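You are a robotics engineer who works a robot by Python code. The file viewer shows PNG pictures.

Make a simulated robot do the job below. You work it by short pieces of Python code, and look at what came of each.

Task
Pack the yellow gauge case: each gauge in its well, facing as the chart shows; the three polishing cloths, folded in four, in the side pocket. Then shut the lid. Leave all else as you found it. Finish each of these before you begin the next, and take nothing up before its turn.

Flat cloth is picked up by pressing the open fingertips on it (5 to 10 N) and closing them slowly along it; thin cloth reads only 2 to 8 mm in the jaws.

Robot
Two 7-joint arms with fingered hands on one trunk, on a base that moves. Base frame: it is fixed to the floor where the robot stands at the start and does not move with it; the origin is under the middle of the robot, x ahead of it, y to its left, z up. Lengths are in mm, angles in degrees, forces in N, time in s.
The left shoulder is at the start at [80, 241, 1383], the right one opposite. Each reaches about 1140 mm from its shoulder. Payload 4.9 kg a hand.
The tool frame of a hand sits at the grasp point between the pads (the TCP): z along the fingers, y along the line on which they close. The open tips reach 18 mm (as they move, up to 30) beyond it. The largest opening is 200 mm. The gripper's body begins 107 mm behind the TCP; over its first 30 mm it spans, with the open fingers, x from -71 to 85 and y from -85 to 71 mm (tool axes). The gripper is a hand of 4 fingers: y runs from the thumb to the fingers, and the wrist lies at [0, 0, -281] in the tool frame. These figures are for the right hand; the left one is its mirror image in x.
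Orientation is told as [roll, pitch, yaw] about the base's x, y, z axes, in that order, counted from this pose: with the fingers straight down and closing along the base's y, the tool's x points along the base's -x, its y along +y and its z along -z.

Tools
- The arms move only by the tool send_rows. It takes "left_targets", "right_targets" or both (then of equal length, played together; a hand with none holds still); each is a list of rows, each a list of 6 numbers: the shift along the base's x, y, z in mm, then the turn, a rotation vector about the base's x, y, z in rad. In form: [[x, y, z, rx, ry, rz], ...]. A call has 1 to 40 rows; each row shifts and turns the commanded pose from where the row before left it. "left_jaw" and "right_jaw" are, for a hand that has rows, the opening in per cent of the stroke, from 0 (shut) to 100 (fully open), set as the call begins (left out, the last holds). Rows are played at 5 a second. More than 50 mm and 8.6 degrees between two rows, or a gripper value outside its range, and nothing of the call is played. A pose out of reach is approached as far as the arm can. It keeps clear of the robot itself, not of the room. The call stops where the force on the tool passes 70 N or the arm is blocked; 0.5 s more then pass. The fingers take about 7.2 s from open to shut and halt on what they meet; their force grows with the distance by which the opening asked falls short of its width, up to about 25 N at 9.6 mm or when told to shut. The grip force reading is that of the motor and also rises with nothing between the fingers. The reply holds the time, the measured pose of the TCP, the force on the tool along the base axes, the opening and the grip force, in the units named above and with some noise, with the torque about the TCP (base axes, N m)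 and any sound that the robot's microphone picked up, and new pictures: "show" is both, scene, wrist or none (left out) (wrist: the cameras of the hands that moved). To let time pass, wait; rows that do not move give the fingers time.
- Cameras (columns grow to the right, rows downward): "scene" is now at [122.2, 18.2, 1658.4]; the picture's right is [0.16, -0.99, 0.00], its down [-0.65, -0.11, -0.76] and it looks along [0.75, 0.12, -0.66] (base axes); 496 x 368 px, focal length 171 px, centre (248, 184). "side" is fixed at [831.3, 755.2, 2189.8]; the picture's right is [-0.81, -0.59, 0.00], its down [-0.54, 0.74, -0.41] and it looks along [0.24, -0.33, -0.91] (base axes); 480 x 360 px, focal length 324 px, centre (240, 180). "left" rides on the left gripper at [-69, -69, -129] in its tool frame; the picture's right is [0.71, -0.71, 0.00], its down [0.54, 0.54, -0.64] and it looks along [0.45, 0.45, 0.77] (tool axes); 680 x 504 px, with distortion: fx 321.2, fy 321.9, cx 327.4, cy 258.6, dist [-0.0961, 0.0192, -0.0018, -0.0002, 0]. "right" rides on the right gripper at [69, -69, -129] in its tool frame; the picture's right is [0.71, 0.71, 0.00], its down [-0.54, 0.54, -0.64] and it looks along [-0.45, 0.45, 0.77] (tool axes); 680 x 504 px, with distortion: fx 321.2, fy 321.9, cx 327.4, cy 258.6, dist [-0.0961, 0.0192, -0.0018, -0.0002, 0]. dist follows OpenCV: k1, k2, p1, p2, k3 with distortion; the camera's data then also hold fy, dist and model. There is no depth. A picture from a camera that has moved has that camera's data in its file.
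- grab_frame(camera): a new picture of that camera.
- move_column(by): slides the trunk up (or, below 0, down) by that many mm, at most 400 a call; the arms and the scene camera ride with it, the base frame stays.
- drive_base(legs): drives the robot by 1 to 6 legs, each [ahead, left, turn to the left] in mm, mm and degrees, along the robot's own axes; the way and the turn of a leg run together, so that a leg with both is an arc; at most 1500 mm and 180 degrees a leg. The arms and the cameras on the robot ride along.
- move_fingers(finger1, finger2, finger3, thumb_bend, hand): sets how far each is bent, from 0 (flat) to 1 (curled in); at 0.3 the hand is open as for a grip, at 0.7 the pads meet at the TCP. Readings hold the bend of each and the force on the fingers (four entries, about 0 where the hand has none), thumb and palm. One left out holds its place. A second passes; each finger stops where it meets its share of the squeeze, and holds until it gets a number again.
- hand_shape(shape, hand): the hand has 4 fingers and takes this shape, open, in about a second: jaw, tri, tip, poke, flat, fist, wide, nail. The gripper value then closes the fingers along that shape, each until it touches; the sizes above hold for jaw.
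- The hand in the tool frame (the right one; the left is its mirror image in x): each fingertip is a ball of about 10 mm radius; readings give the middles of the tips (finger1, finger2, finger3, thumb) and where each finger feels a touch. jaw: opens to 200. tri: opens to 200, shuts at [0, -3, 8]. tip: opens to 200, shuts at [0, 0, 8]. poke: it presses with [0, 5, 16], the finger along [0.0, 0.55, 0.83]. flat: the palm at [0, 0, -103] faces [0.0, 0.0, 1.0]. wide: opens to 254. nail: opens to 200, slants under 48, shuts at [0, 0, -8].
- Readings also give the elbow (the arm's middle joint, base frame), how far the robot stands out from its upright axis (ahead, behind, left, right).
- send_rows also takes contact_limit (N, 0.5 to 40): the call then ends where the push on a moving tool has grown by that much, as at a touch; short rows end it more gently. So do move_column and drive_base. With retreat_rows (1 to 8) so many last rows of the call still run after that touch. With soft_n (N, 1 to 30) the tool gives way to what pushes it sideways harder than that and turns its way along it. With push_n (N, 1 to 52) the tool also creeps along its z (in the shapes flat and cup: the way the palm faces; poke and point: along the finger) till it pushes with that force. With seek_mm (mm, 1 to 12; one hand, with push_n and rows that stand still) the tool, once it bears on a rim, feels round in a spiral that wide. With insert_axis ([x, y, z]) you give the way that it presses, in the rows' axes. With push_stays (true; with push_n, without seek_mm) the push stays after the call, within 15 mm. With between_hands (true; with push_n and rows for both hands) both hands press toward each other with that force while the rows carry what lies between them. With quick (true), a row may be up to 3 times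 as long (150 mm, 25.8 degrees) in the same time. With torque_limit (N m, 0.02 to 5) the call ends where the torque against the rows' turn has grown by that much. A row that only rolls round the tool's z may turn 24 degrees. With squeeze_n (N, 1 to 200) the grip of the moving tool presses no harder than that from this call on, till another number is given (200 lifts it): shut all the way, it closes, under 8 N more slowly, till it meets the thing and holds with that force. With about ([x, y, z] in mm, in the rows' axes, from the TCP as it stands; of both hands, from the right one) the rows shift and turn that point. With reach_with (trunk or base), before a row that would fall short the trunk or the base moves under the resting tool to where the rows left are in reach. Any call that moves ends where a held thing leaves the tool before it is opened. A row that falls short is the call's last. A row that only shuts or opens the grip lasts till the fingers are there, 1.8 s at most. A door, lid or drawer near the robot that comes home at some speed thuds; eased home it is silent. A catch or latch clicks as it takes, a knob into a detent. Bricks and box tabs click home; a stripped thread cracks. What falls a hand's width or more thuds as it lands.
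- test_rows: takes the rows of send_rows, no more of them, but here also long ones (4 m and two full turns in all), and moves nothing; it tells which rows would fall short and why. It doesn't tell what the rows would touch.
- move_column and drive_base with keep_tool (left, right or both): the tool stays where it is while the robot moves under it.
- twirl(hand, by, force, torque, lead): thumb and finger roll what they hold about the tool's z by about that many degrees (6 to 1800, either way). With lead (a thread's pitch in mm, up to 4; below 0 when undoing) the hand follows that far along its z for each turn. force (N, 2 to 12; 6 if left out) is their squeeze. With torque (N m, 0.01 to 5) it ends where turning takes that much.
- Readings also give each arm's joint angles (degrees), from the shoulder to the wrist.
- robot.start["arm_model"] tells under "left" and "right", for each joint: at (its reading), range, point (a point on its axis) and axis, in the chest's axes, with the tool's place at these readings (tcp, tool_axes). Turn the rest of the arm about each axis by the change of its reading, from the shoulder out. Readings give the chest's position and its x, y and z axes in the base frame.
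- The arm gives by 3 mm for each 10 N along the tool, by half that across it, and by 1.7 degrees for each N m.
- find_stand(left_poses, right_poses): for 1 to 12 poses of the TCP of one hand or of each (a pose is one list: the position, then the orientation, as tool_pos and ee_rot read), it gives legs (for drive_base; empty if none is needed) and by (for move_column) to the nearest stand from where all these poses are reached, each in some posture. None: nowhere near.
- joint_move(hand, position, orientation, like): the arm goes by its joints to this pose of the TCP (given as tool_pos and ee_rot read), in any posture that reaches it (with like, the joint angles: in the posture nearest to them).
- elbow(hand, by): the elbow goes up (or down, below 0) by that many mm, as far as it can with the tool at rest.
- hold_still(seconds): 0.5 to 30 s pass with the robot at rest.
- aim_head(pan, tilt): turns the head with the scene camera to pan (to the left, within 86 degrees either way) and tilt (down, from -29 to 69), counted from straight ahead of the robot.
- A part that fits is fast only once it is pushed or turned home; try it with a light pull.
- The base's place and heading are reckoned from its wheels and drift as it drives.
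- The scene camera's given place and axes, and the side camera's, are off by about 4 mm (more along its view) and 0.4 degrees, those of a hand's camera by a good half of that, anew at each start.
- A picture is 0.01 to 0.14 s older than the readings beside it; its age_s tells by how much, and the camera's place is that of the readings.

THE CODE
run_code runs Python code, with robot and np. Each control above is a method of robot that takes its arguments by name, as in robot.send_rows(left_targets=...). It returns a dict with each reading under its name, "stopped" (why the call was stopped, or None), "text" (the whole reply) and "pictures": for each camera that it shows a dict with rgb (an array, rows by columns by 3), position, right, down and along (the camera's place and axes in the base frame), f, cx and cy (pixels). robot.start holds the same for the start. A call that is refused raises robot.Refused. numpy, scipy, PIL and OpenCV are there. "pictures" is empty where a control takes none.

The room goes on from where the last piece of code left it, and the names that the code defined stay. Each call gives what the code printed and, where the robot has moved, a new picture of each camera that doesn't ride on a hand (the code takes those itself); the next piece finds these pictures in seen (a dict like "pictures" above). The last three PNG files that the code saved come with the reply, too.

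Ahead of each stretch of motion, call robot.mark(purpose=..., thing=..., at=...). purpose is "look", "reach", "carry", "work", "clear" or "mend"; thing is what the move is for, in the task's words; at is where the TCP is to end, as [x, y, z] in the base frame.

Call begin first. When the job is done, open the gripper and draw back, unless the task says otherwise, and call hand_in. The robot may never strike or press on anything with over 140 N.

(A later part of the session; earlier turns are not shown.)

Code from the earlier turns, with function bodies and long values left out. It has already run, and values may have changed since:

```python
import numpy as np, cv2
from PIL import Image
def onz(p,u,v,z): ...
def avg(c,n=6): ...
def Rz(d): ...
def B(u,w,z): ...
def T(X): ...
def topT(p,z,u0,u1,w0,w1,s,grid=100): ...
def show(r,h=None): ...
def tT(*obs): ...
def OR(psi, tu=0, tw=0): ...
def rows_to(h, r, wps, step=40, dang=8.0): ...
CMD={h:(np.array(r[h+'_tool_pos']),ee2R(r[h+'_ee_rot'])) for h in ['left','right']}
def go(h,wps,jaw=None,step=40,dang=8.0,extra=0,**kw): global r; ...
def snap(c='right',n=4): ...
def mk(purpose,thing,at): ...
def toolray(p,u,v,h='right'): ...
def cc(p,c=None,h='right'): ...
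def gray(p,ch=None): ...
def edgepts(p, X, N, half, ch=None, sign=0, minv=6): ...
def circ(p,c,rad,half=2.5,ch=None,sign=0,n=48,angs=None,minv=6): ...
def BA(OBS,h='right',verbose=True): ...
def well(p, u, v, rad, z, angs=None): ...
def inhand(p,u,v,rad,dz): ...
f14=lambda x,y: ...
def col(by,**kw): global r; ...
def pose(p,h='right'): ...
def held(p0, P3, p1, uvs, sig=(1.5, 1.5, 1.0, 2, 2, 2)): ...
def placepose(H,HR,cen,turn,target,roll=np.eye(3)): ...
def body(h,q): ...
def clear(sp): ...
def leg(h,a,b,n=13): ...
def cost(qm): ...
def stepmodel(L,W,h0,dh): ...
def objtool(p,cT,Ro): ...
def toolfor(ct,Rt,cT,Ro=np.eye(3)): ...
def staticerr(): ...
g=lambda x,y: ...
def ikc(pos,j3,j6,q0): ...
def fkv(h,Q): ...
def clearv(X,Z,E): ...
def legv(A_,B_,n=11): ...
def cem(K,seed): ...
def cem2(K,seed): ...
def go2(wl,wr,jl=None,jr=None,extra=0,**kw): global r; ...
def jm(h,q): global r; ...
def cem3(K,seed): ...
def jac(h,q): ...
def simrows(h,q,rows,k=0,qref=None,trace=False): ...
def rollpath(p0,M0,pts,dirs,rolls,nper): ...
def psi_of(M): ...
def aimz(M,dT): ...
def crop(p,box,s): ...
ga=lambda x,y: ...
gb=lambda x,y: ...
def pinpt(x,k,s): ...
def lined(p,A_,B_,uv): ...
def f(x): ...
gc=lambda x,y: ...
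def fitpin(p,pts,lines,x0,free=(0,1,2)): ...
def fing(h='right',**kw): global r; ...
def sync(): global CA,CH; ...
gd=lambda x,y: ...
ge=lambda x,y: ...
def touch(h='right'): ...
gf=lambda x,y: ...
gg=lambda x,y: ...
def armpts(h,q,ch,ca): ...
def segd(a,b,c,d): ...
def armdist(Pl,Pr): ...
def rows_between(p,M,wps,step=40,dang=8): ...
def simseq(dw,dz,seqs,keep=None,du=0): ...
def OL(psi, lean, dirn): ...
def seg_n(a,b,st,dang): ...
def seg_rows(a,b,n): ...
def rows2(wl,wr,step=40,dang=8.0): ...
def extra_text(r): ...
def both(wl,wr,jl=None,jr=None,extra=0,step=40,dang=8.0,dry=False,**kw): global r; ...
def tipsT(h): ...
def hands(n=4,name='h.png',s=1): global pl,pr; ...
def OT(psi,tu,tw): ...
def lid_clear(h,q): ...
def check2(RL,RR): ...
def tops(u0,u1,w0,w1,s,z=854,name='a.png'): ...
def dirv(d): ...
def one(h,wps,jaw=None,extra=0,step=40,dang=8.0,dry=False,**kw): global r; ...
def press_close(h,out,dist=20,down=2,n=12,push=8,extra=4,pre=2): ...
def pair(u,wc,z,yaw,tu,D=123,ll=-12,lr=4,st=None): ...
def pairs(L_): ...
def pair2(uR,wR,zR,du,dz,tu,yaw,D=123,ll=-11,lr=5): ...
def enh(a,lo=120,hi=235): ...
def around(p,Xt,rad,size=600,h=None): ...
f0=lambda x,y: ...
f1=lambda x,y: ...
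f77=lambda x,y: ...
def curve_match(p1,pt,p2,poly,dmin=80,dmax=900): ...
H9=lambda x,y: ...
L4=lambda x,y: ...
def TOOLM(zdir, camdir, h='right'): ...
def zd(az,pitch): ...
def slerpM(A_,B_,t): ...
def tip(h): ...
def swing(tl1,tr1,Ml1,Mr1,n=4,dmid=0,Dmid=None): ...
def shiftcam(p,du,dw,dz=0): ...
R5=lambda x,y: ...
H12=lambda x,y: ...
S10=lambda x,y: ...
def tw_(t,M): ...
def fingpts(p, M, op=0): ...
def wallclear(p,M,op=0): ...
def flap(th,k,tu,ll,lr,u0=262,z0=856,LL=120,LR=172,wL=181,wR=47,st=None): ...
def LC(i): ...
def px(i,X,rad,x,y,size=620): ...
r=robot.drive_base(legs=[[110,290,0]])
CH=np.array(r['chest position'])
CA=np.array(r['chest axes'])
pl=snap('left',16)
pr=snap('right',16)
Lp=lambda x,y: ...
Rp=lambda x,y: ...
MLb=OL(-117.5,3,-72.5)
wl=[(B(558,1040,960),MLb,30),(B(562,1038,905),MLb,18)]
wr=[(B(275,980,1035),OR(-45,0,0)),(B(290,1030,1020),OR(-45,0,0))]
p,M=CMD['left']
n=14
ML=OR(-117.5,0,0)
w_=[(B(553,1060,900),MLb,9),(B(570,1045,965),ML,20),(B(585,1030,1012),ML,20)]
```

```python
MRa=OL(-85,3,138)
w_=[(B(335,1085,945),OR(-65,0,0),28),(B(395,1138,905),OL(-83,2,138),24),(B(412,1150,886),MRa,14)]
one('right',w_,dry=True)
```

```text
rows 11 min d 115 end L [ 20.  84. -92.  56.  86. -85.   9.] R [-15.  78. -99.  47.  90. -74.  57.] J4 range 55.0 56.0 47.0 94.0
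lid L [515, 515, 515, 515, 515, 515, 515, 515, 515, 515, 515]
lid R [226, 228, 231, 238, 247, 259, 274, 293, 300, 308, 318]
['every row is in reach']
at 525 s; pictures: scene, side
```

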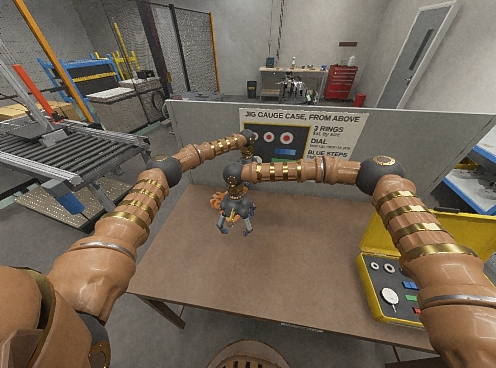

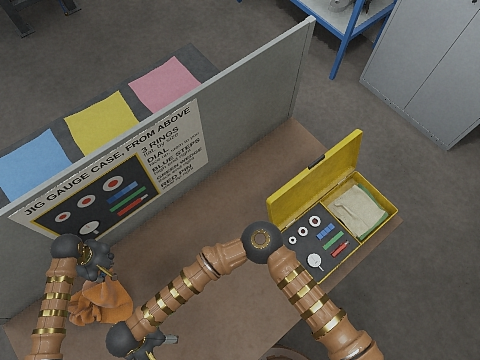

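```python
print(armpts('left',r['left_joint angles'],CH,CA).round(),armpts('right',r['right_joint angles'],CH,CA).round())
wl=[tw_((586,1036,1002),OR(-120,0,-14))+(28,),tw_((587,1040,1002),OR(-122,0,-26))+(24,),tw_((587,1040,1002),OR(-122,0,-27))+(14,)]
wr=[(B(320,1070,940),OR(-62,0,0)),(B(392,1136,903),OL(-83,2,138)),(B(412,1150,886),MRa)]
both(wl,wr,dry=True)
RL,RR=rows2(wl,wr)
ql=simrows('left',r['left_joint angles'],RL,trace=True);qr=simrows('right',r['right_joint angles'],RR,trace=True)
print([round(armdist(armpts('left',a,CH,CA),armpts('right',b,CH,CA))) for a,b in zip(ql,qr)]);print(armpts('left',ql[-1],CH,CA).round(),armpts('right',qr[-1],CH,CA).round())
```

```text
[[-209. 1136. 1382.]
 [ 224. 1244. 1332.]
 [ 579. 1032. 1294.]
 [ 580. 1032. 1113.]] [[-213.  654. 1382.]
 [ 235.  622. 1376.]
 [ 283. 1028. 1305.]
 [ 283. 1028. 1124.]]
rows 12 min d 131 end L [ 30.  76. -80.  55.  98. -78. -10.] R [-15.  78. -99.  47.  89. -74.  57.] J4 range 55.0 57.0 47.0 95.0
lid L [524, 531, 537, 542, 546, 549, 553, 556, 560, 560, 561, 561]
lid R [224, 222, 222, 224, 233, 243, 255, 271, 289, 297, 307, 318]
['every row is in reach']
[158, 161, 164, 168, 160, 153, 145, 139, 133, 132, 131, 131]
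[[-209. 1136. 1382.]
 [ 190. 1312. 1277.]
 [ 581. 1174. 1262.]
 [ 582. 1092. 1100.]] [[-213.  654. 1382.]
 [ 198.  802. 1279.]
 [ 415. 1139. 1170.]
 [ 409. 1145.  990.]]
at 525 s; pictures: scene, side
```

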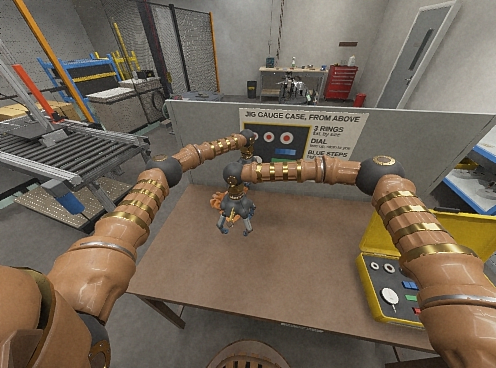

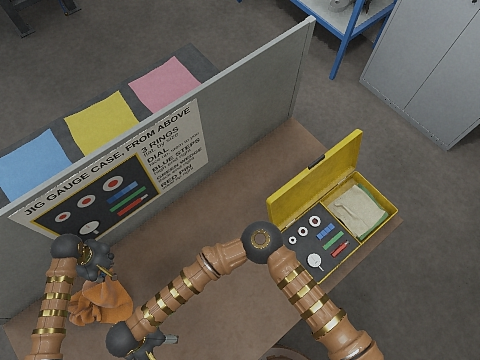

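```python
wl=[tw_((582,1045,1012),OR(-120,0,-14))+(28,),tw_((576,1060,1026),OR(-122,0,-25))+(24,),tw_((575,1062,1028),OR(-122,0,-26))+(14,)]
wr=[(B(320,1070,940),OR(-62,0,0)),(B(392,1136,903),OL(-83,2,138)),(B(410,1150,888),MRa)]
RL,RR=rows2(wl,wr)
ql=simrows('left',r['left_joint angles'],RL,trace=True);qr=simrows('right',r['right_joint angles'],RR,trace=True)
ds=[round(armdist(armpts('left',a,CH,CA),armpts('right',b,CH,CA))) for a,b in zip(ql,qr)];print(ds)
assert min(ds)>140
mk('reach','orange polishing cloth',B(412,1150,872))
both(wl,wr,jr=42,extra=1)
hands(6,'h.png');Lc=cc(pl,h='left');Rc=cc(pr);tops(340,600,1010,1250,2.6,z=854);print(tipsT('right'))
```

```text
[160, 165, 171, 178, 172, 167, 163, 159, 156, 156, 156]
t 527.7 stopped None
left T [ 574.4 1067.6 1034.5] rot [14.4, -21.8, -139.1] F [1.1, -0.4, -1.3] open 5.3 grip 25.5 q [32.9, 77.3, -80.3, 60.1, 97.4, -80.3, -7.3]
right T [ 408.9 1146.9  887.8] rot [-1.9, 2.3, -99.3] F [0.4, 0.5, -0.3] open 84.5 grip 0.1 q [-14.2, 77.5, -98.2, 48.2, 88.5, -74.4, 57.6]
   left ff [0.1, 0.0, 0.1, 0.1, 0.0, 0.1] tips [[-5.9, -1.2, 10.9], [2.6, 13.7, 9.0], [16.8, 0.2, 7.8], [0.1, -14.0, 7.0]]
   right ff [0.0, 0.0, 0.0, 0.1, 0.0, 0.0] tips [[52.1, 0.6, 8.2], [-0.5, 52.1, 7.9], [-50.9, 0.1, 8.1], [0.4, -51.5, 8.2]]
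[[ 404.6 1199.1  881.7]
 [ 460.5 1151.4  878.2]
 [ 413.2 1096.6  877.7]
 [ 357.3 1143.   881.3]]
at 528 s; pictures: scene, side, h.png, a.png
```

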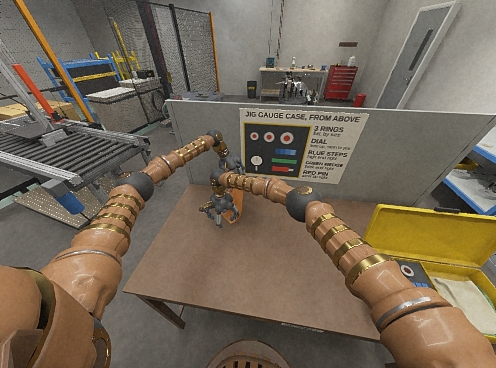

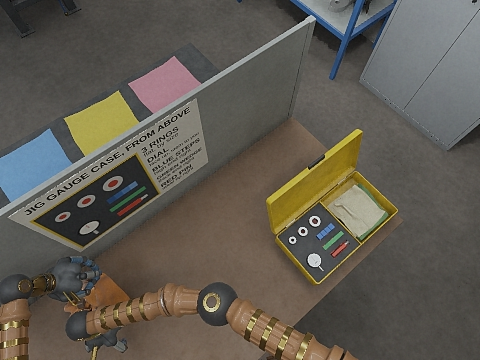

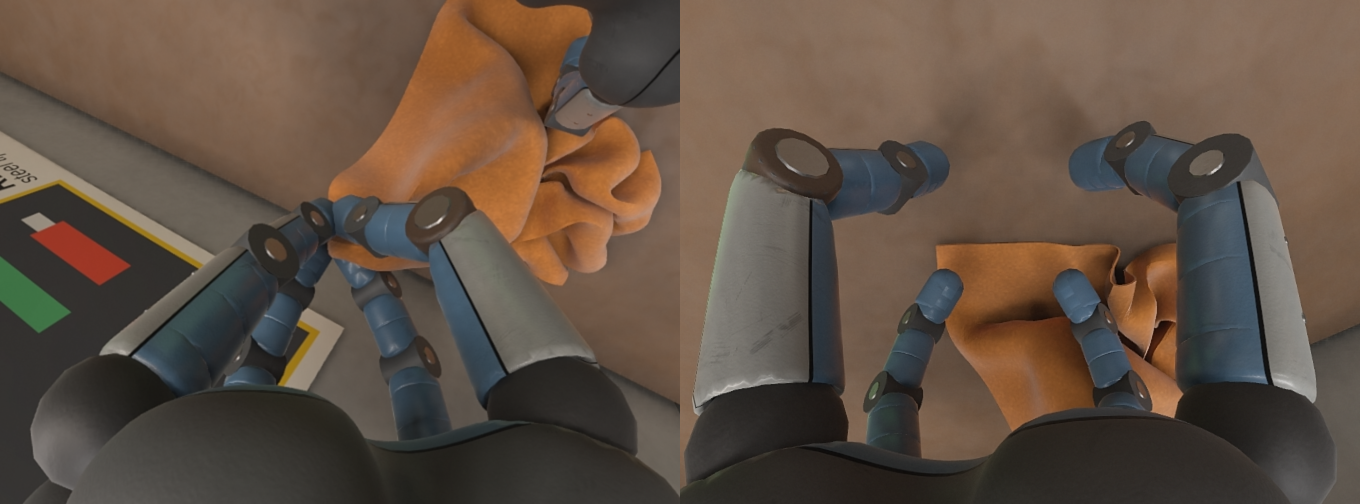

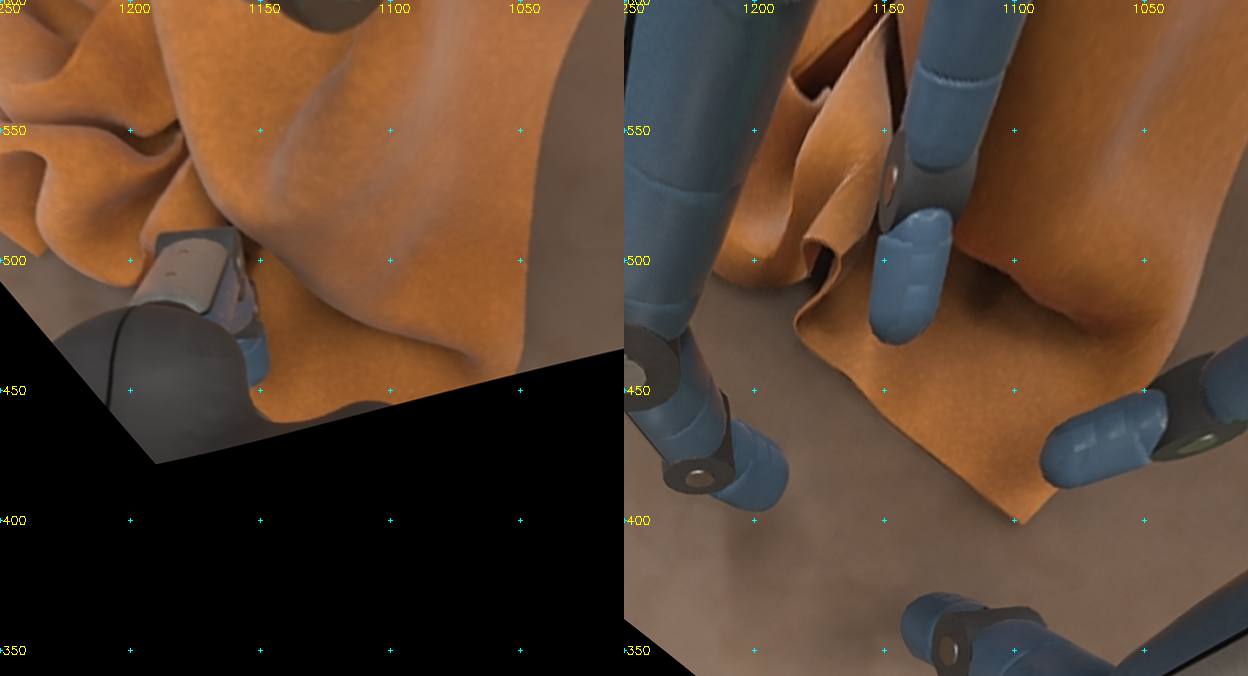

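```python
mk('work','orange polishing cloth',B(436,1129,871))
one('right',[(B(415,1148,872),MRa,9)])
one('right',[CMD['right']],extra=1,push_n=8)
p,M=CMD['right'];n=14
one('right',[(p+dirv(-42)*27+[0,0,-2.5],M,np.hypot(27,2.5)/n+1e-3)],jaw=0,extra=4,push_n=8)
print(tipsT('right'))
hands(4,'h.png')
```

```text
t 529.5 stopped None
right T [ 414.4 1146.3  872.4] rot [-1.9, 2.3, -99.2] F [1.3, -0.1, 0.4] open 84.5 grip 0.1 q [-15.8, 68.6, -78.3, 44.8, 69.4, -81.8, 53.8]
   ff [0.1, 0.0, 0.0, 0.0, 0.0, 0.0] tips [[52.1, 0.6, 8.2], [-0.5, 52.1, 7.9], [-50.9, 0.1, 8.1], [0.4, -51.5, 8.2]] []
t 530.5 stopped None
right T [ 414.9 1146.1  871. ] rot [-1.5, 1.9, -99.2] F [0.2, -0.9, 9.9] open 84.6 grip 0.0 q [-16.2, 68.6, -78.4, 44.2, 69.1, -81.6, 53.8]
   ff [0.0, 0.1, 0.0, 0.0, 0.0, 0.0] tips [[52.1, 0.6, 8.2], [0.0, 50.7, 7.4], [-51.1, -0.9, 7.1], [0.4, -51.5, 8.2]] []
t 532.1 stopped None
right T [ 417.2 1144.2  870.5] rot [-1.7, 2.1, -99.2] F [0.3, 0.4, 6.3] open 39.0 grip 0.0 q [-18.4, 62.7, -61.2, 43.9, 53.6, -87.3, 50.1]
   ff [0.0, 0.0, 0.0, 0.0, 0.0, 0.0] tips [[29.8, 0.3, 7.2], [0.7, 30.9, 8.3], [-30.9, 0.2, 8.0], [0.8, -27.7, 7.4]] ["right hand out of reach, approached as far as the arm can: row 2 (row 2: the arm would meet the robot's body; short by 0.0 mm and 0.0 degrees)"]
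[[ 414.5 1174.1  864.4]
 [ 447.6 1148.   861.3]
 [ 419.9 1113.7  861.4]
 [ 389.3 1142.7  864. ]]
at 536 s; pictures: scene, side, h.png
```

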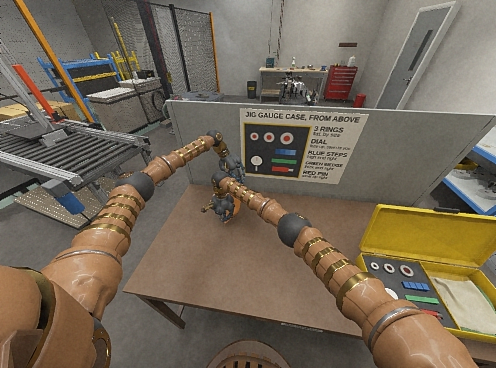

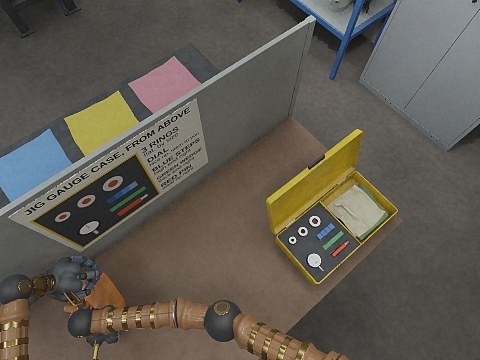

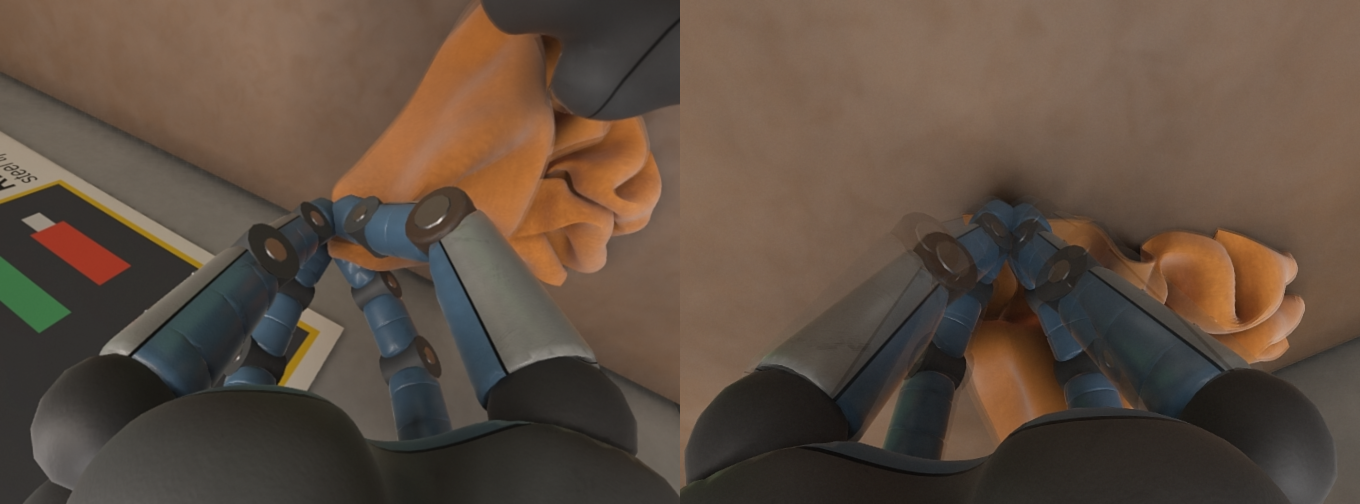

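```python
r=robot.hold_still(seconds=0.5);show(r);print(r['right_fingertips'],tipsT('right'))
hands(6,'h.png');Lc=cc(pl,h='left');Rc=cc(pr)
Image.fromarray(crop(pr,(230,150,560,400),3)).save('a.png')
print(armpts('left',r['left_joint angles'],CH,CA).round(),armpts('right',r['right_joint angles'],CH,CA).round())
```

```text
t 536.9 stopped None
left T [ 574.3 1067.8 1034.6] rot [14.4, -21.8, -139.1] F [1.7, 0.2, -1.0] open 5.3 grip 25.4 q [32.8, 77.3, -80.3, 59.8, 97.4, -80.3, -7.5]
right T [ 417.3 1144.2  872.6] rot [-1.7, 2.2, -99.2] F [0.6, 0.1, 9.6] open 0.0 grip 25.2 q [-18.3, 62.8, -61.1, 44.0, 53.7, -87.4, 50.0]
[[7.2, 4.2, 12.1], [-2.3, 13.2, 9.7], [-11.6, -0.1, 9.8], [0.2, -6.7, 11.0]] [[ 420.4 1152.2  860.7]
 [ 430.3 1143.5  862.4]
 [ 417.9 1133.   862.4]
 [ 410.2 1144.2  861.8]]
[[-209. 1136. 1382.]
 [ 182. 1336. 1289.]
 [ 571. 1190. 1290.]
 [ 571. 1111. 1127.]] [[-213.  654. 1382.]
 [ 163.  813. 1195.]
 [ 423. 1134. 1155.]
 [ 418. 1140.  975.]]
at 537 s; pictures: scene, side, h.png, a.png
```

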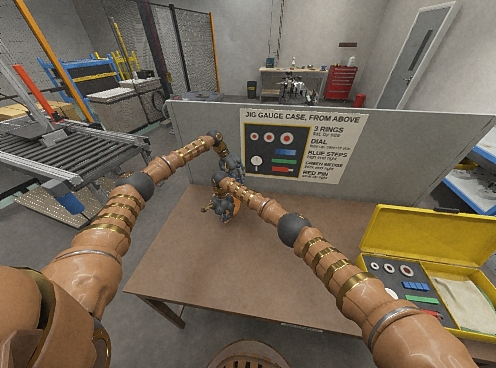

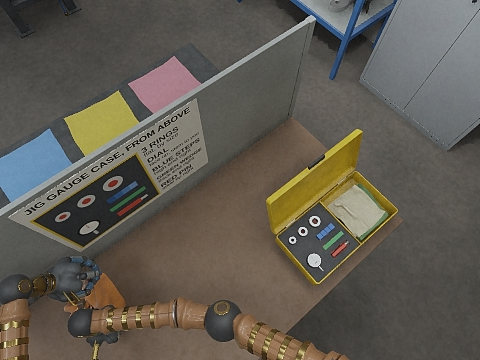

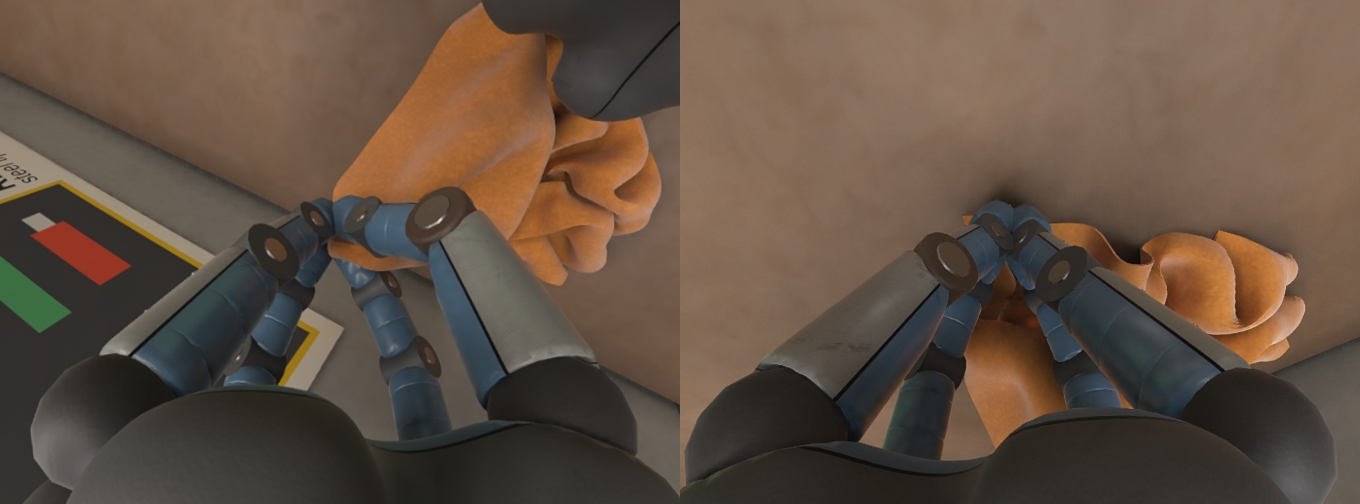

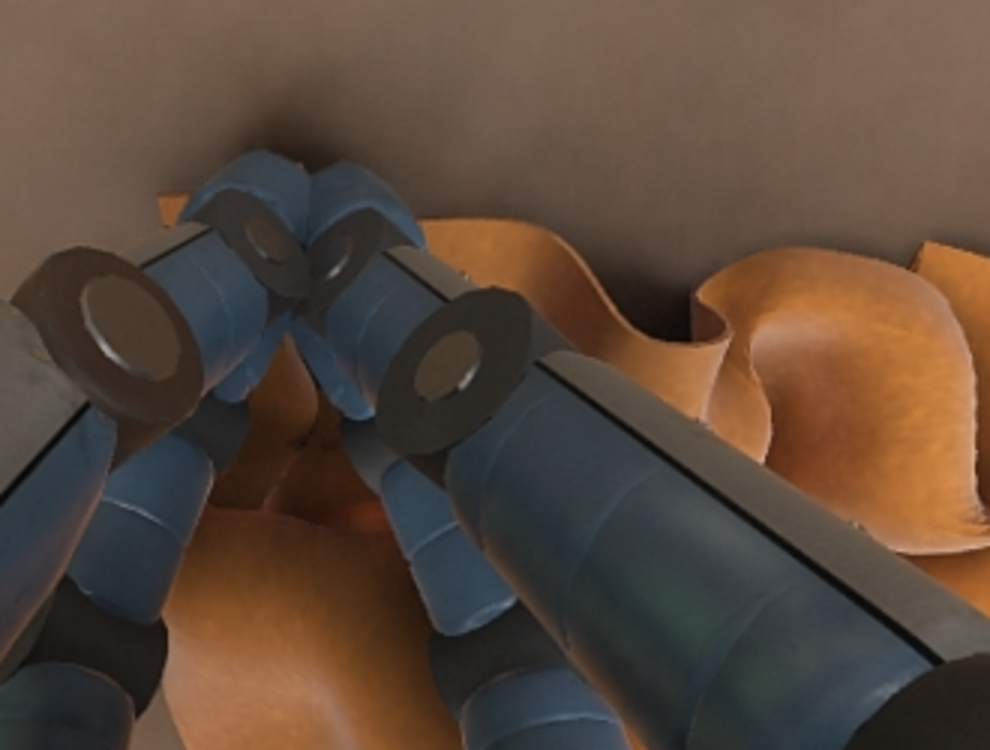

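```python
sync();print(tip('left'),tip('right'),np.linalg.norm(tip('left')-tip('right')))
wl=[tw_((572,1066,1036),OR(-122,0,-26))+(8,),tw_((560,1085,1085),OR(-126,0,-24))+(22,),tw_((535,1105,1160),OR(-131,0,-20))+(25,),tw_((508,1115,1235),OR(-135,0,-16))+(25,)]
wr=[tw_((410,1138,890),OR(-84,0,4)),tw_((352,1118,985),OR(-70,0,12)),tw_((290,1112,1110),OR(-55,0,18)),tw_((250,1112,1225),OR(-45,0,22))]
def dists(wl,wr):
    RL,RR=rows2(wl,wr)
    ql=simrows('left',r['left_joint angles'],RL,trace=True);qr=simrows('right',r['right_joint angles'],RR,trace=True)
    return [round(armdist(armpts('left',a,CH,CA),armpts('right',b,CH,CA))) for a,b in zip(ql,qr)]
for x,y in zip(wl,wr):print(round(np.linalg.norm(x[0]+9*x[1][:,2]-y[0]-9*y[1][:,2])))
print(dists(wl,wr));both(wl,wr,dry=True)
```

```text
[ 574.29667474 1063.83268098 1026.50615836] [ 416.95703517 1144.53422903  863.61059209] 240.4235170452901
230
233
250
258
[151, 155, 158, 162, 170, 178, 187, 196, 205, 214, 221, 229, 236, 243, 249, 256, 258, 261, 263, 265, 268]
rows 21 min d 151 end L [ 41.  93. -75.  76. 102. -95.  -7.] R [   0.   68.  -51.  105.   73. -109.   45.] J4 range 60.0 76.0 47.0 105.0
lid L [571, 571, 571, 571, 573, 575, 576, 578, 580, 583, 584, 586, 588, 591, 594, 597, 599, 601, 603, 607, 610]
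lid R [314, 304, 296, 288, 271, 257, 245, 235, 226, 218, 212, 207, 203, 200, 197, 195, 195, 195, 196, 198, 201]
['every row is in reach']
at 537 s; pictures: scene, side
```

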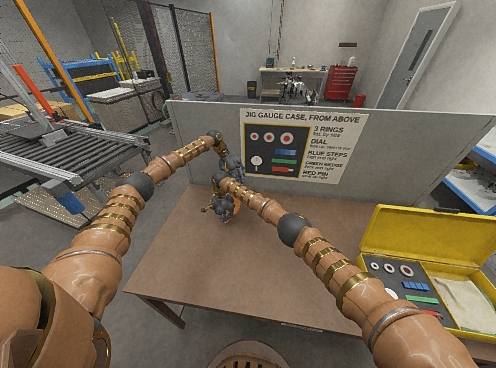

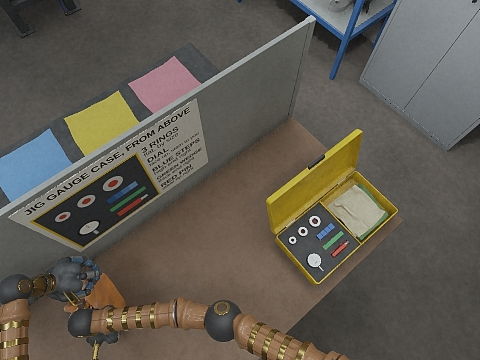

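```python
mk('carry','orange polishing cloth',wr[-1][0])
both(wl[:2],wr[:2])
hands(3,'h.png')
```

```text
t 539.3 stopped None
left T [ 559.3 1089.1 1093.3] rot [14.8, -19.0, -142.9] F [0.7, -0.5, -0.4] open 5.3 grip 25.0 q [36.5, 81.4, -79.7, 66.0, 98.5, -83.8, -7.6]
right T [ 350.6 1115.   989.4] rot [3.9, 11.4, -84.4] F [1.5, -1.1, -2.0] open 0.0 grip 24.8 q [-1.9, 56.5, -60.3, 82.9, 54.9, -98.6, 49.5]
   left ff [0.0, 0.0, 0.0, 0.1, 0.1, 0.1] tips [[-5.9, -1.2, 10.9], [2.6, 13.7, 9.0], [16.8, 0.2, 7.8], [-0.2, -11.6, 7.2]]
   right ff [0.0, 0.0, 0.0, 0.1, 0.0, 0.0] tips [[7.0, 3.4, 11.5], [-2.3, 13.2, 9.7], [-11.6, -0.1, 9.8], [0.2, -6.7, 11.0]]
at 539 s; pictures: scene, side, h.png
```

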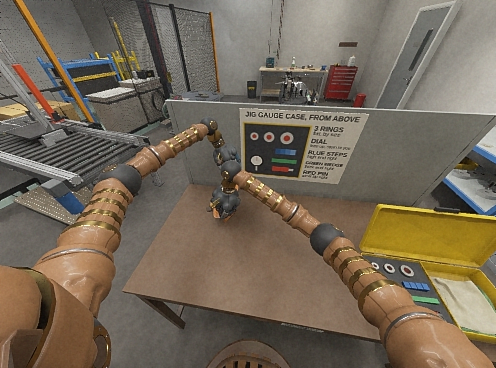

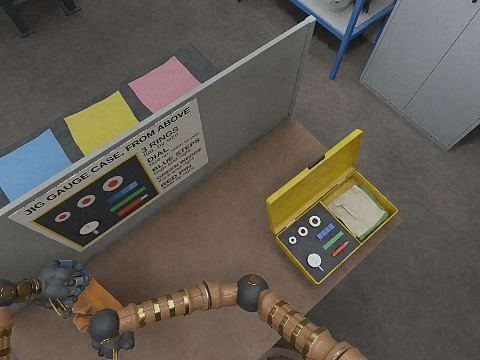

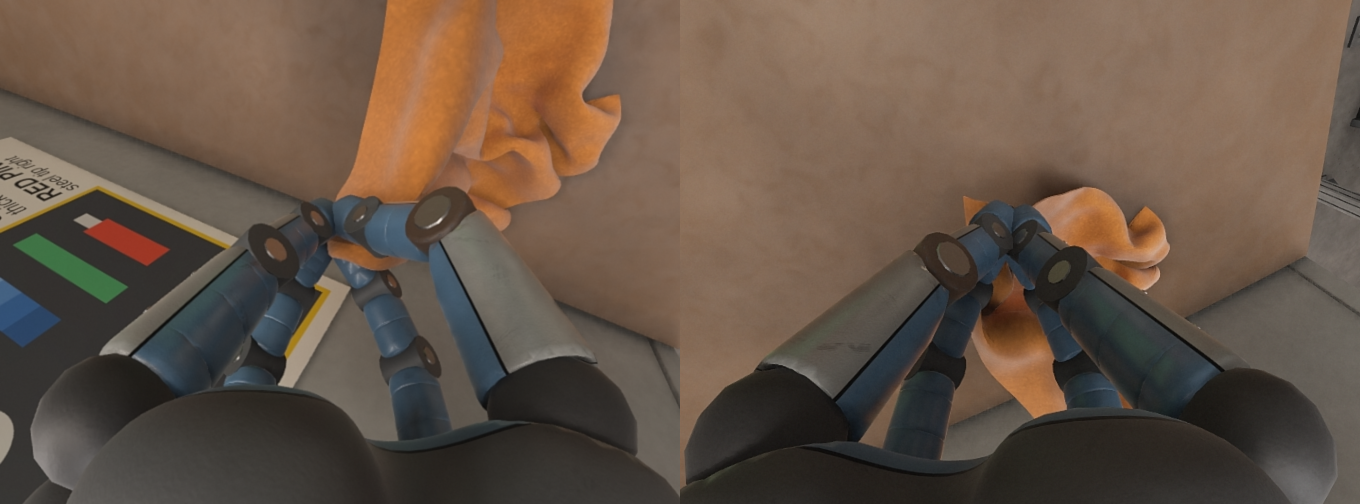

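```python
both(wl[2:],wr[2:],dry=True)
both(wl[2:],wr[2:],extra=3)
hands(4,'h.png');Lc=cc(pl,h='left');Rc=cc(pr)
sd=avg('side',4);sc=avg('scene',4)
x,_=around(sd,(380,1115,1050),260,700);y,_=around(sc,(380,1115,1050),260,700)
Image.fromarray(np.hstack([x,y])).save('b.png')
```

```text
rows 11 min d 222 end L [ 41.  93. -76.  77. 102. -94.  -7.] R [  -1.   66.  -50.  105.   72. -110.   45.] J4 range 67.0 77.0 86.0 105.0
lid L [585, 587, 589, 591, 594, 597, 599, 602, 604, 607, 611]
lid R [216, 211, 207, 204, 201, 199, 198, 199, 199, 201, 203]
['every row is in reach']
t 542.3 stopped None
left T [ 508.4 1118.1 1243. ] rot [11.4, -11.3, -150.4] F [0.5, -0.4, -0.7] open 5.3 grip 24.6 q [40.9, 92.3, -75.0, 76.3, 101.4, -95.3, -6.7]
right T [ 249.  1108.6 1229.3] rot [15.2, 15.3, -57.7] F [3.8, -2.0, -0.8] open 0.0 grip 25.1 q [5.3, 75.1, -61.3, 105.4, 80.2, -99.5, 48.3]
   left ff [0.0, 0.1, 0.1, 0.0, 0.1, 0.0] tips [[-5.9, -1.2, 10.9], [2.6, 13.7, 9.0], [16.8, 0.2, 7.8], [-0.2, -11.6, 7.2]]
   right ff [0.1, 0.1, 0.1, 0.0, 0.0, 0.0] tips [[7.0, 3.4, 11.5], [-2.3, 13.2, 9.7], [-11.6, -0.1, 9.8], [0.2, -6.7, 11.0]]
at 545 s; pictures: scene, side, h.png, b.png
```

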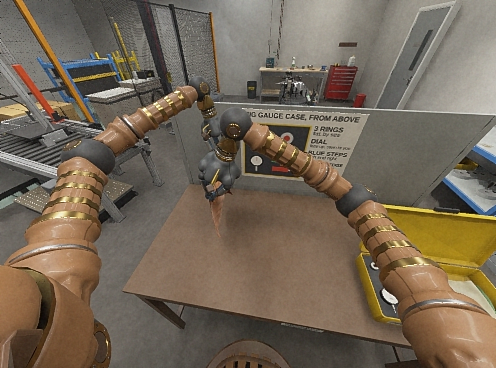

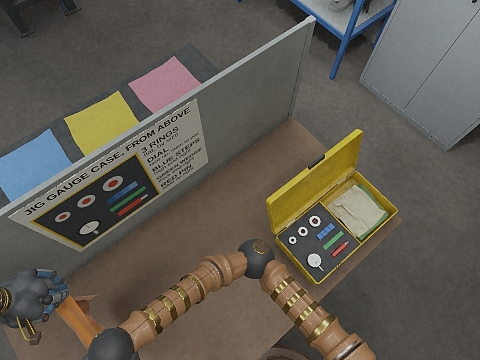

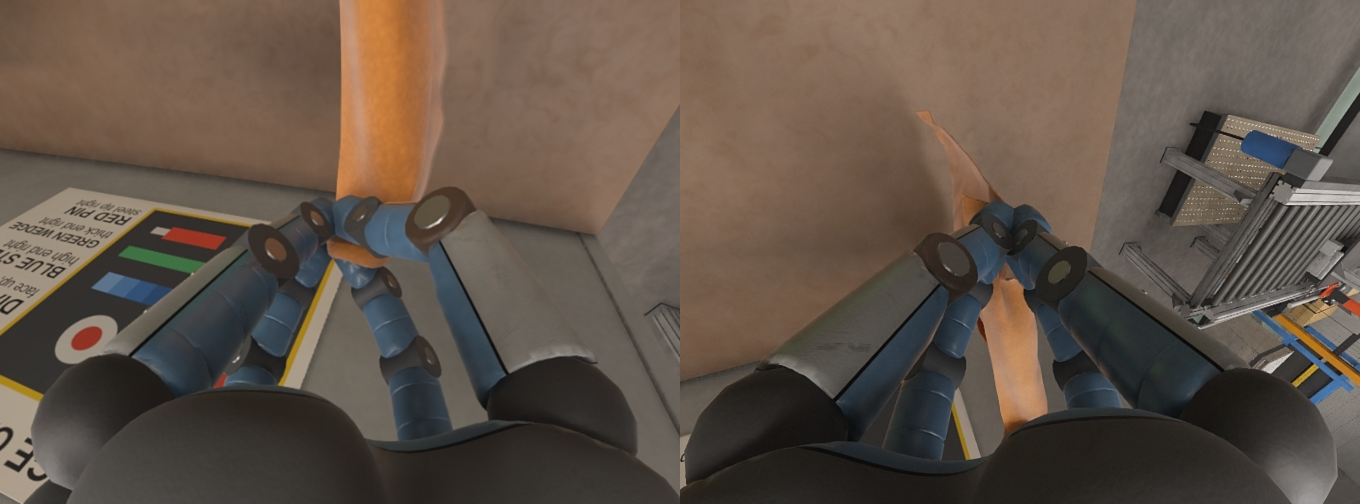

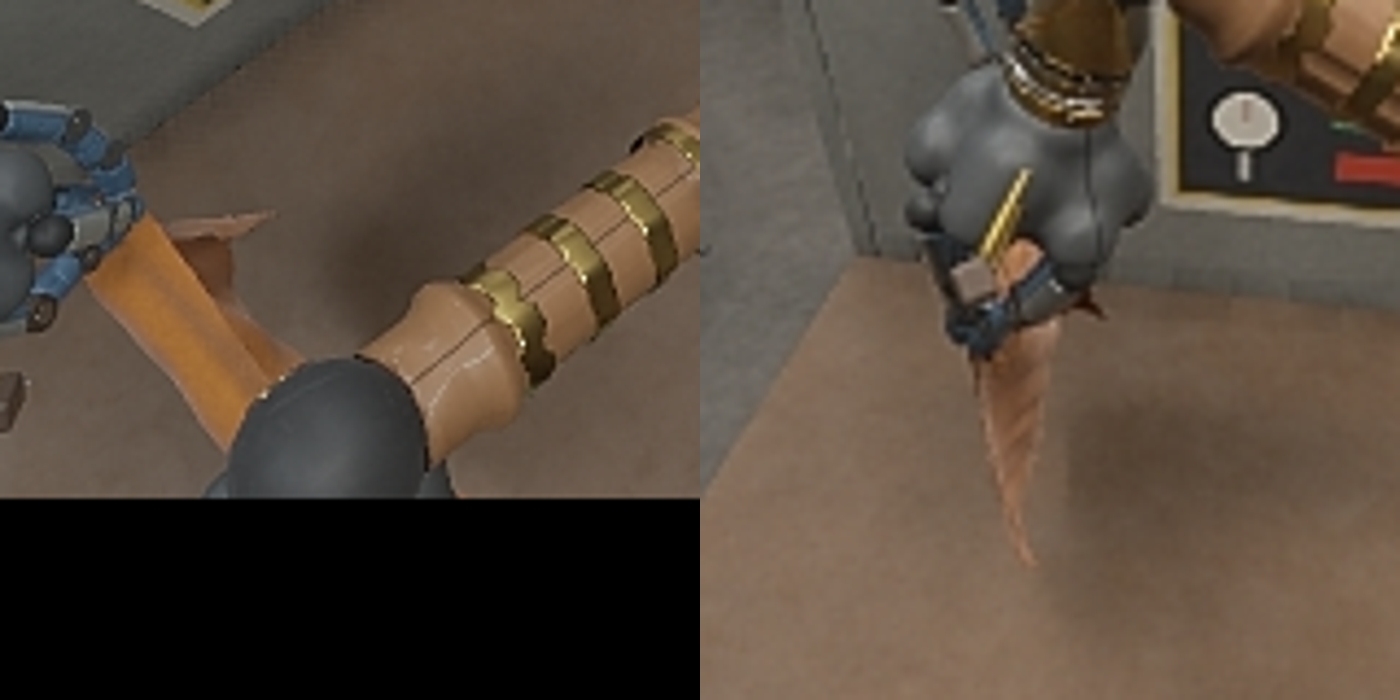

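```python
hands(4,'h.png');Lc=cc(pl,h='left');Rc=cc(pr)
sd=avg('side',6);sc=avg('scene',6)
x,bs=around(sd,(380,1115,1050),260,700);y,bh=around(sc,(380,1115,1050),260,700)
Image.fromarray(np.hstack([x,y])).save('b.png');print(bs,bh)
Image.fromarray(crop(pr,(200,90,400,440),3)).save('a.png')
print(T(sd['position']),T(sc['position']),T(Rc['position']))
```

```text
(36, 246, 4.375) (163, 140, 5.833333333333333)
[ 129.48153213  807.77859766 2189.8       ] [-170.62865831  909.4380468  1657.3       ] [ 151.50613267 1061.40136591 1349.37393229]
at 545 s; pictures: h.png, b.png, a.png
```

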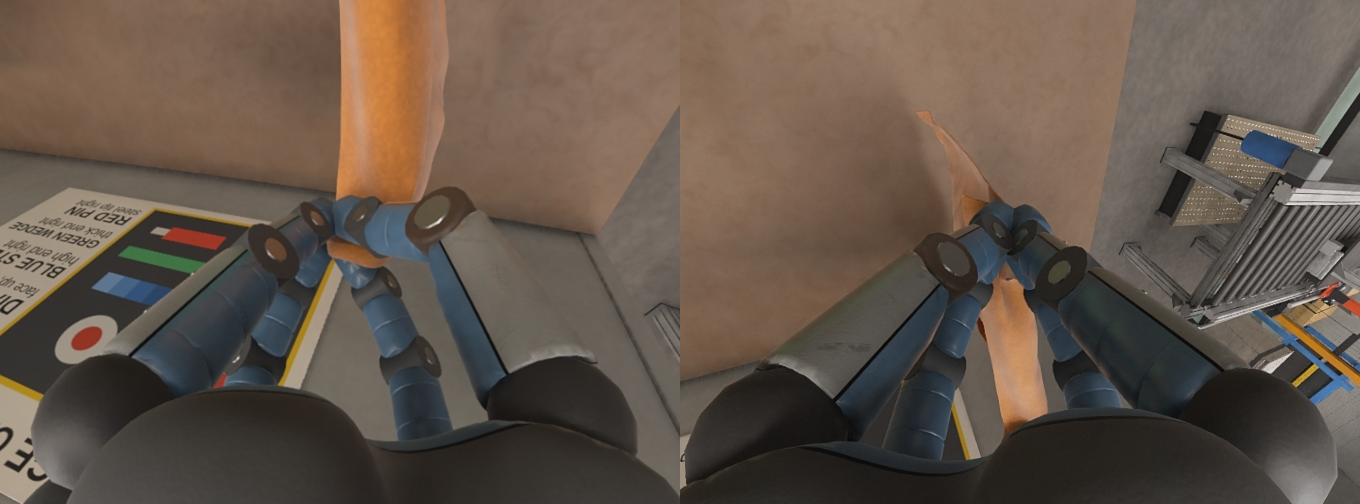

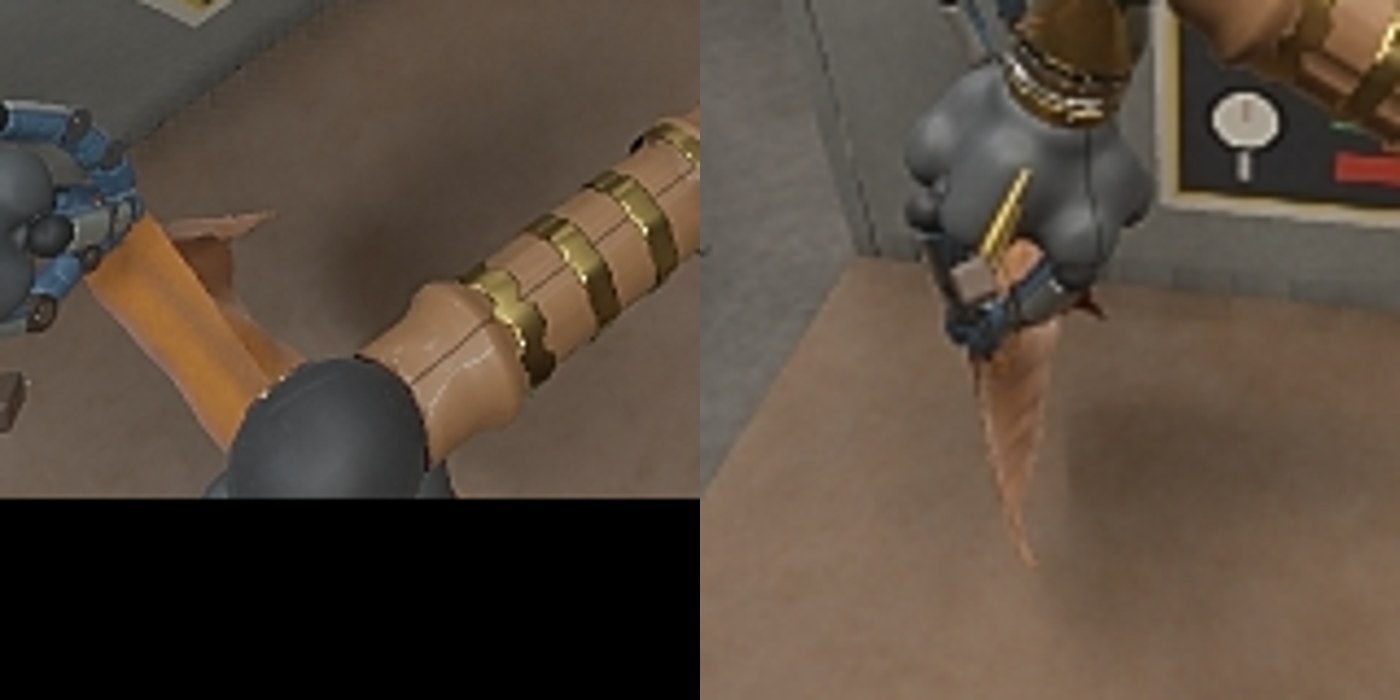

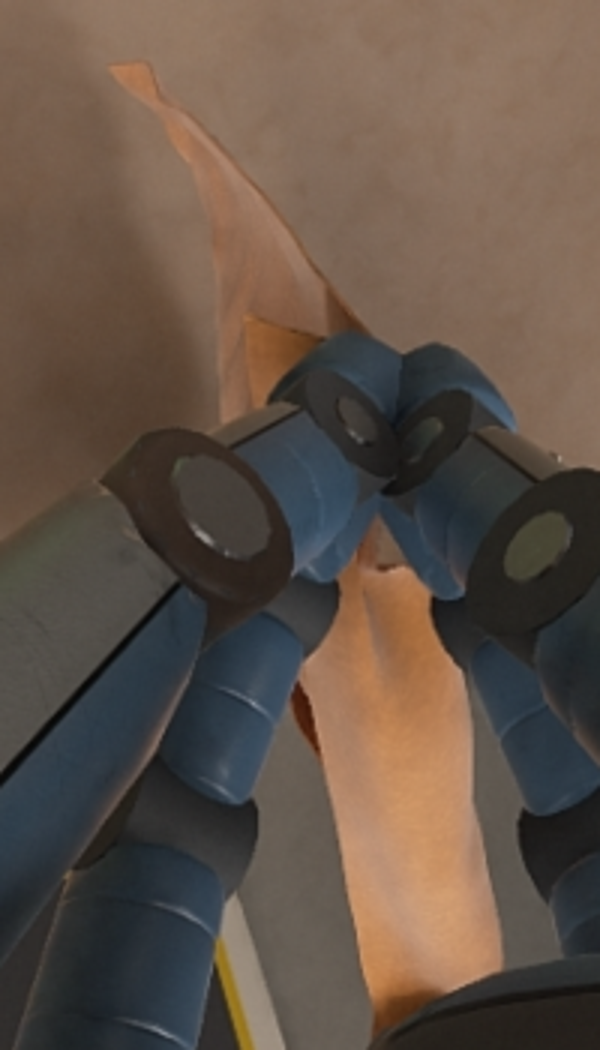

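```python
S=lambda x,y:(shiftcam(sd,-7,-14),bs[0]+x/bs[2],bs[1]+y/bs[2]);H=lambda x,y:(shiftcam(sc,7,0),bh[0]+(x-700)/bh[2],bh[1]+y/bh[2])
print('C',tT(S(274,212),H(1105,317)))
print('D',tT((Rc,200+110/3,90+66/3),H(1037,567)))
for q in [(232,240),(232,285),(225,300),(300,362)]:print(q,[T(onz(*S(*q),z)).round() for z in (900,940,980)])
```

```text
C (array([ 524.8, 1114.2,  961.2]), [5.1, 5.1])
D (array([ 255.2, 1106.1,  938.2]), [1.0, 1.0])
(232, 240) [array([ 548., 1175.,  900.]), array([ 535., 1163.,  940.]), array([ 522., 1151.,  980.])]
(232, 285) [array([ 516., 1192.,  900.]), array([ 504., 1180.,  940.]), array([ 492., 1167.,  980.])]
(225, 300) [array([ 509., 1202.,  900.]), array([ 497., 1190.,  940.]), array([ 485., 1177.,  980.])]
(300, 362) [array([ 428., 1178.,  900.]), array([ 418., 1166.,  940.]), array([ 409., 1154.,  980.])]
at 545 s; pictures: none, as the robot has not moved
```

```python
PP=[(260,1105,1135,-14,20,30),(235,1030,1075,-11,18,26),(195,940,1005,-8,15,26),(160,860,940,-5,12,26),(136,792,897,-3,8,22),(130,768,876,-2,4,14)]
wl=[tw_((u+257,w+2,z+6),OR(-135,0,ll))+(st,) for u,w,z,ll,lr,st in PP]
wr=[tw_((u,w,z),OR(-45,0,lr)) for u,w,z,ll,lr,st in PP]
wl[-1]=tw_((387,770,878),OR(-135,0,-2))+(14,)
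print(dists(wl,wr));both(wl,wr,dry=True)
```

```text
[269, 268, 267, 265, 266, 265, 265, 264, 264, 263, 263, 263, 262, 262, 261, 261, 261, 260, 260, 260, 259, 259, 256, 252, 249]
rows 25 min d 249 end L [  8.  74. -97.  78.  76. -78.  27.] R [  60.   56. -112.  134.   52.  -96.   32.] J4 range 77.0 88.0 106.0 135.0
lid L [603, 596, 591, 586, 564, 543, 522, 501, 482, 462, 444, 425, 407, 392, 376, 359, 343, 326, 308, 290, 272, 254, 245, 237, 228]
lid R [179, 173, 168, 164, 152, 144, 138, 135, 134, 136, 142, 148, 157, 168, 179, 192, 204, 216, 226, 232, 238, 243, 244, 244, 245]
['every row is in reach']
at 545 s; pictures: scene, side
```

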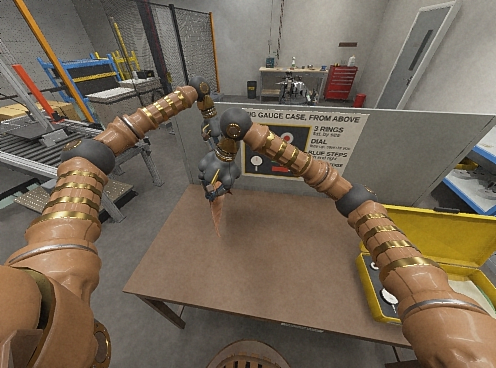

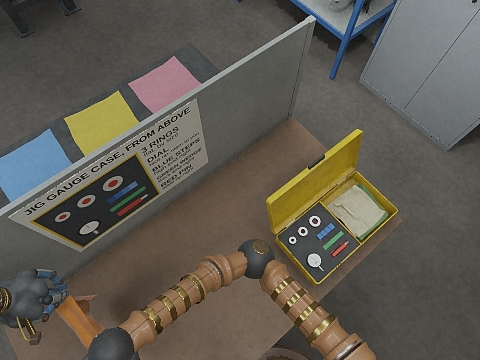

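```python
PP=[(288,1105,1135,-14,20,30),(266,1030,1075,-11,18,26),(228,940,1005,-8,15,26),(194,860,940,-5,12,26),(171,792,897,-3,8,22),(165,768,876,-2,4,14)]
wl=[tw_((u+257,w+2,z+6),OR(-135,0,ll))+(st,) for u,w,z,ll,lr,st in PP]
wr=[tw_((u,w,z),OR(-45,0,lr)) for u,w,z,ll,lr,st in PP]
wl[-1]=tw_((422,770,878),OR(-135,0,-2))+(14,)
mk('work','orange polishing cloth',wr[-1][0])
both(wl,wr,extra=1)
hands(4,'h.png');Lc=cc(pl,h='left');Rc=cc(pr)
sd=avg('side',6);sc=avg('scene',6)
Image.fromarray(np.hstack([topT(shiftcam(sd,-7,-14),855,60,620,660,1180,1.5),topT(shiftcam(sc,7,0),855,60,620,660,1180,1.5)])).save('a.png')
print(armpts('right',r['right_joint angles'],CH,CA).round())
```

```text
t 550.9 stopped None
left T [421.1 770.8 885.7] rot [1.7, -1.5, -149.4] F [-0.4, 0.4, -0.5] open 5.3 grip 25.3 q [6.6, 74.4, -96.2, 70.9, 77.6, -76.9, 21.8]
right T [164.1 767.1 880.8] rot [2.6, 2.9, -59.7] F [-1.0, -1.3, -0.9] open 0.0 grip 24.9 q [58.0, 54.7, -106.8, 129.2, 53.7, -96.9, 28.1]
   left ff [0.0, 0.0, 0.0, 0.1, 0.0, 0.0] tips [[-5.9, -1.2, 10.9], [2.6, 13.7, 9.0], [16.8, 0.2, 7.8], [-0.2, -11.6, 7.2]]
   right ff [0.1, 0.0, 0.1, 0.1, 0.0, 0.0] tips [[7.0, 3.4, 11.5], [-2.3, 13.2, 9.7], [-11.6, -0.1, 9.8], [0.2, -6.7, 11.0]]
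[[-215.  651. 1382.]
 [   6.  367. 1114.]
 [ 160.  749. 1165.]
 [ 160.  761.  984.]]
at 551 s; pictures: scene, side, h.png, a.png
```

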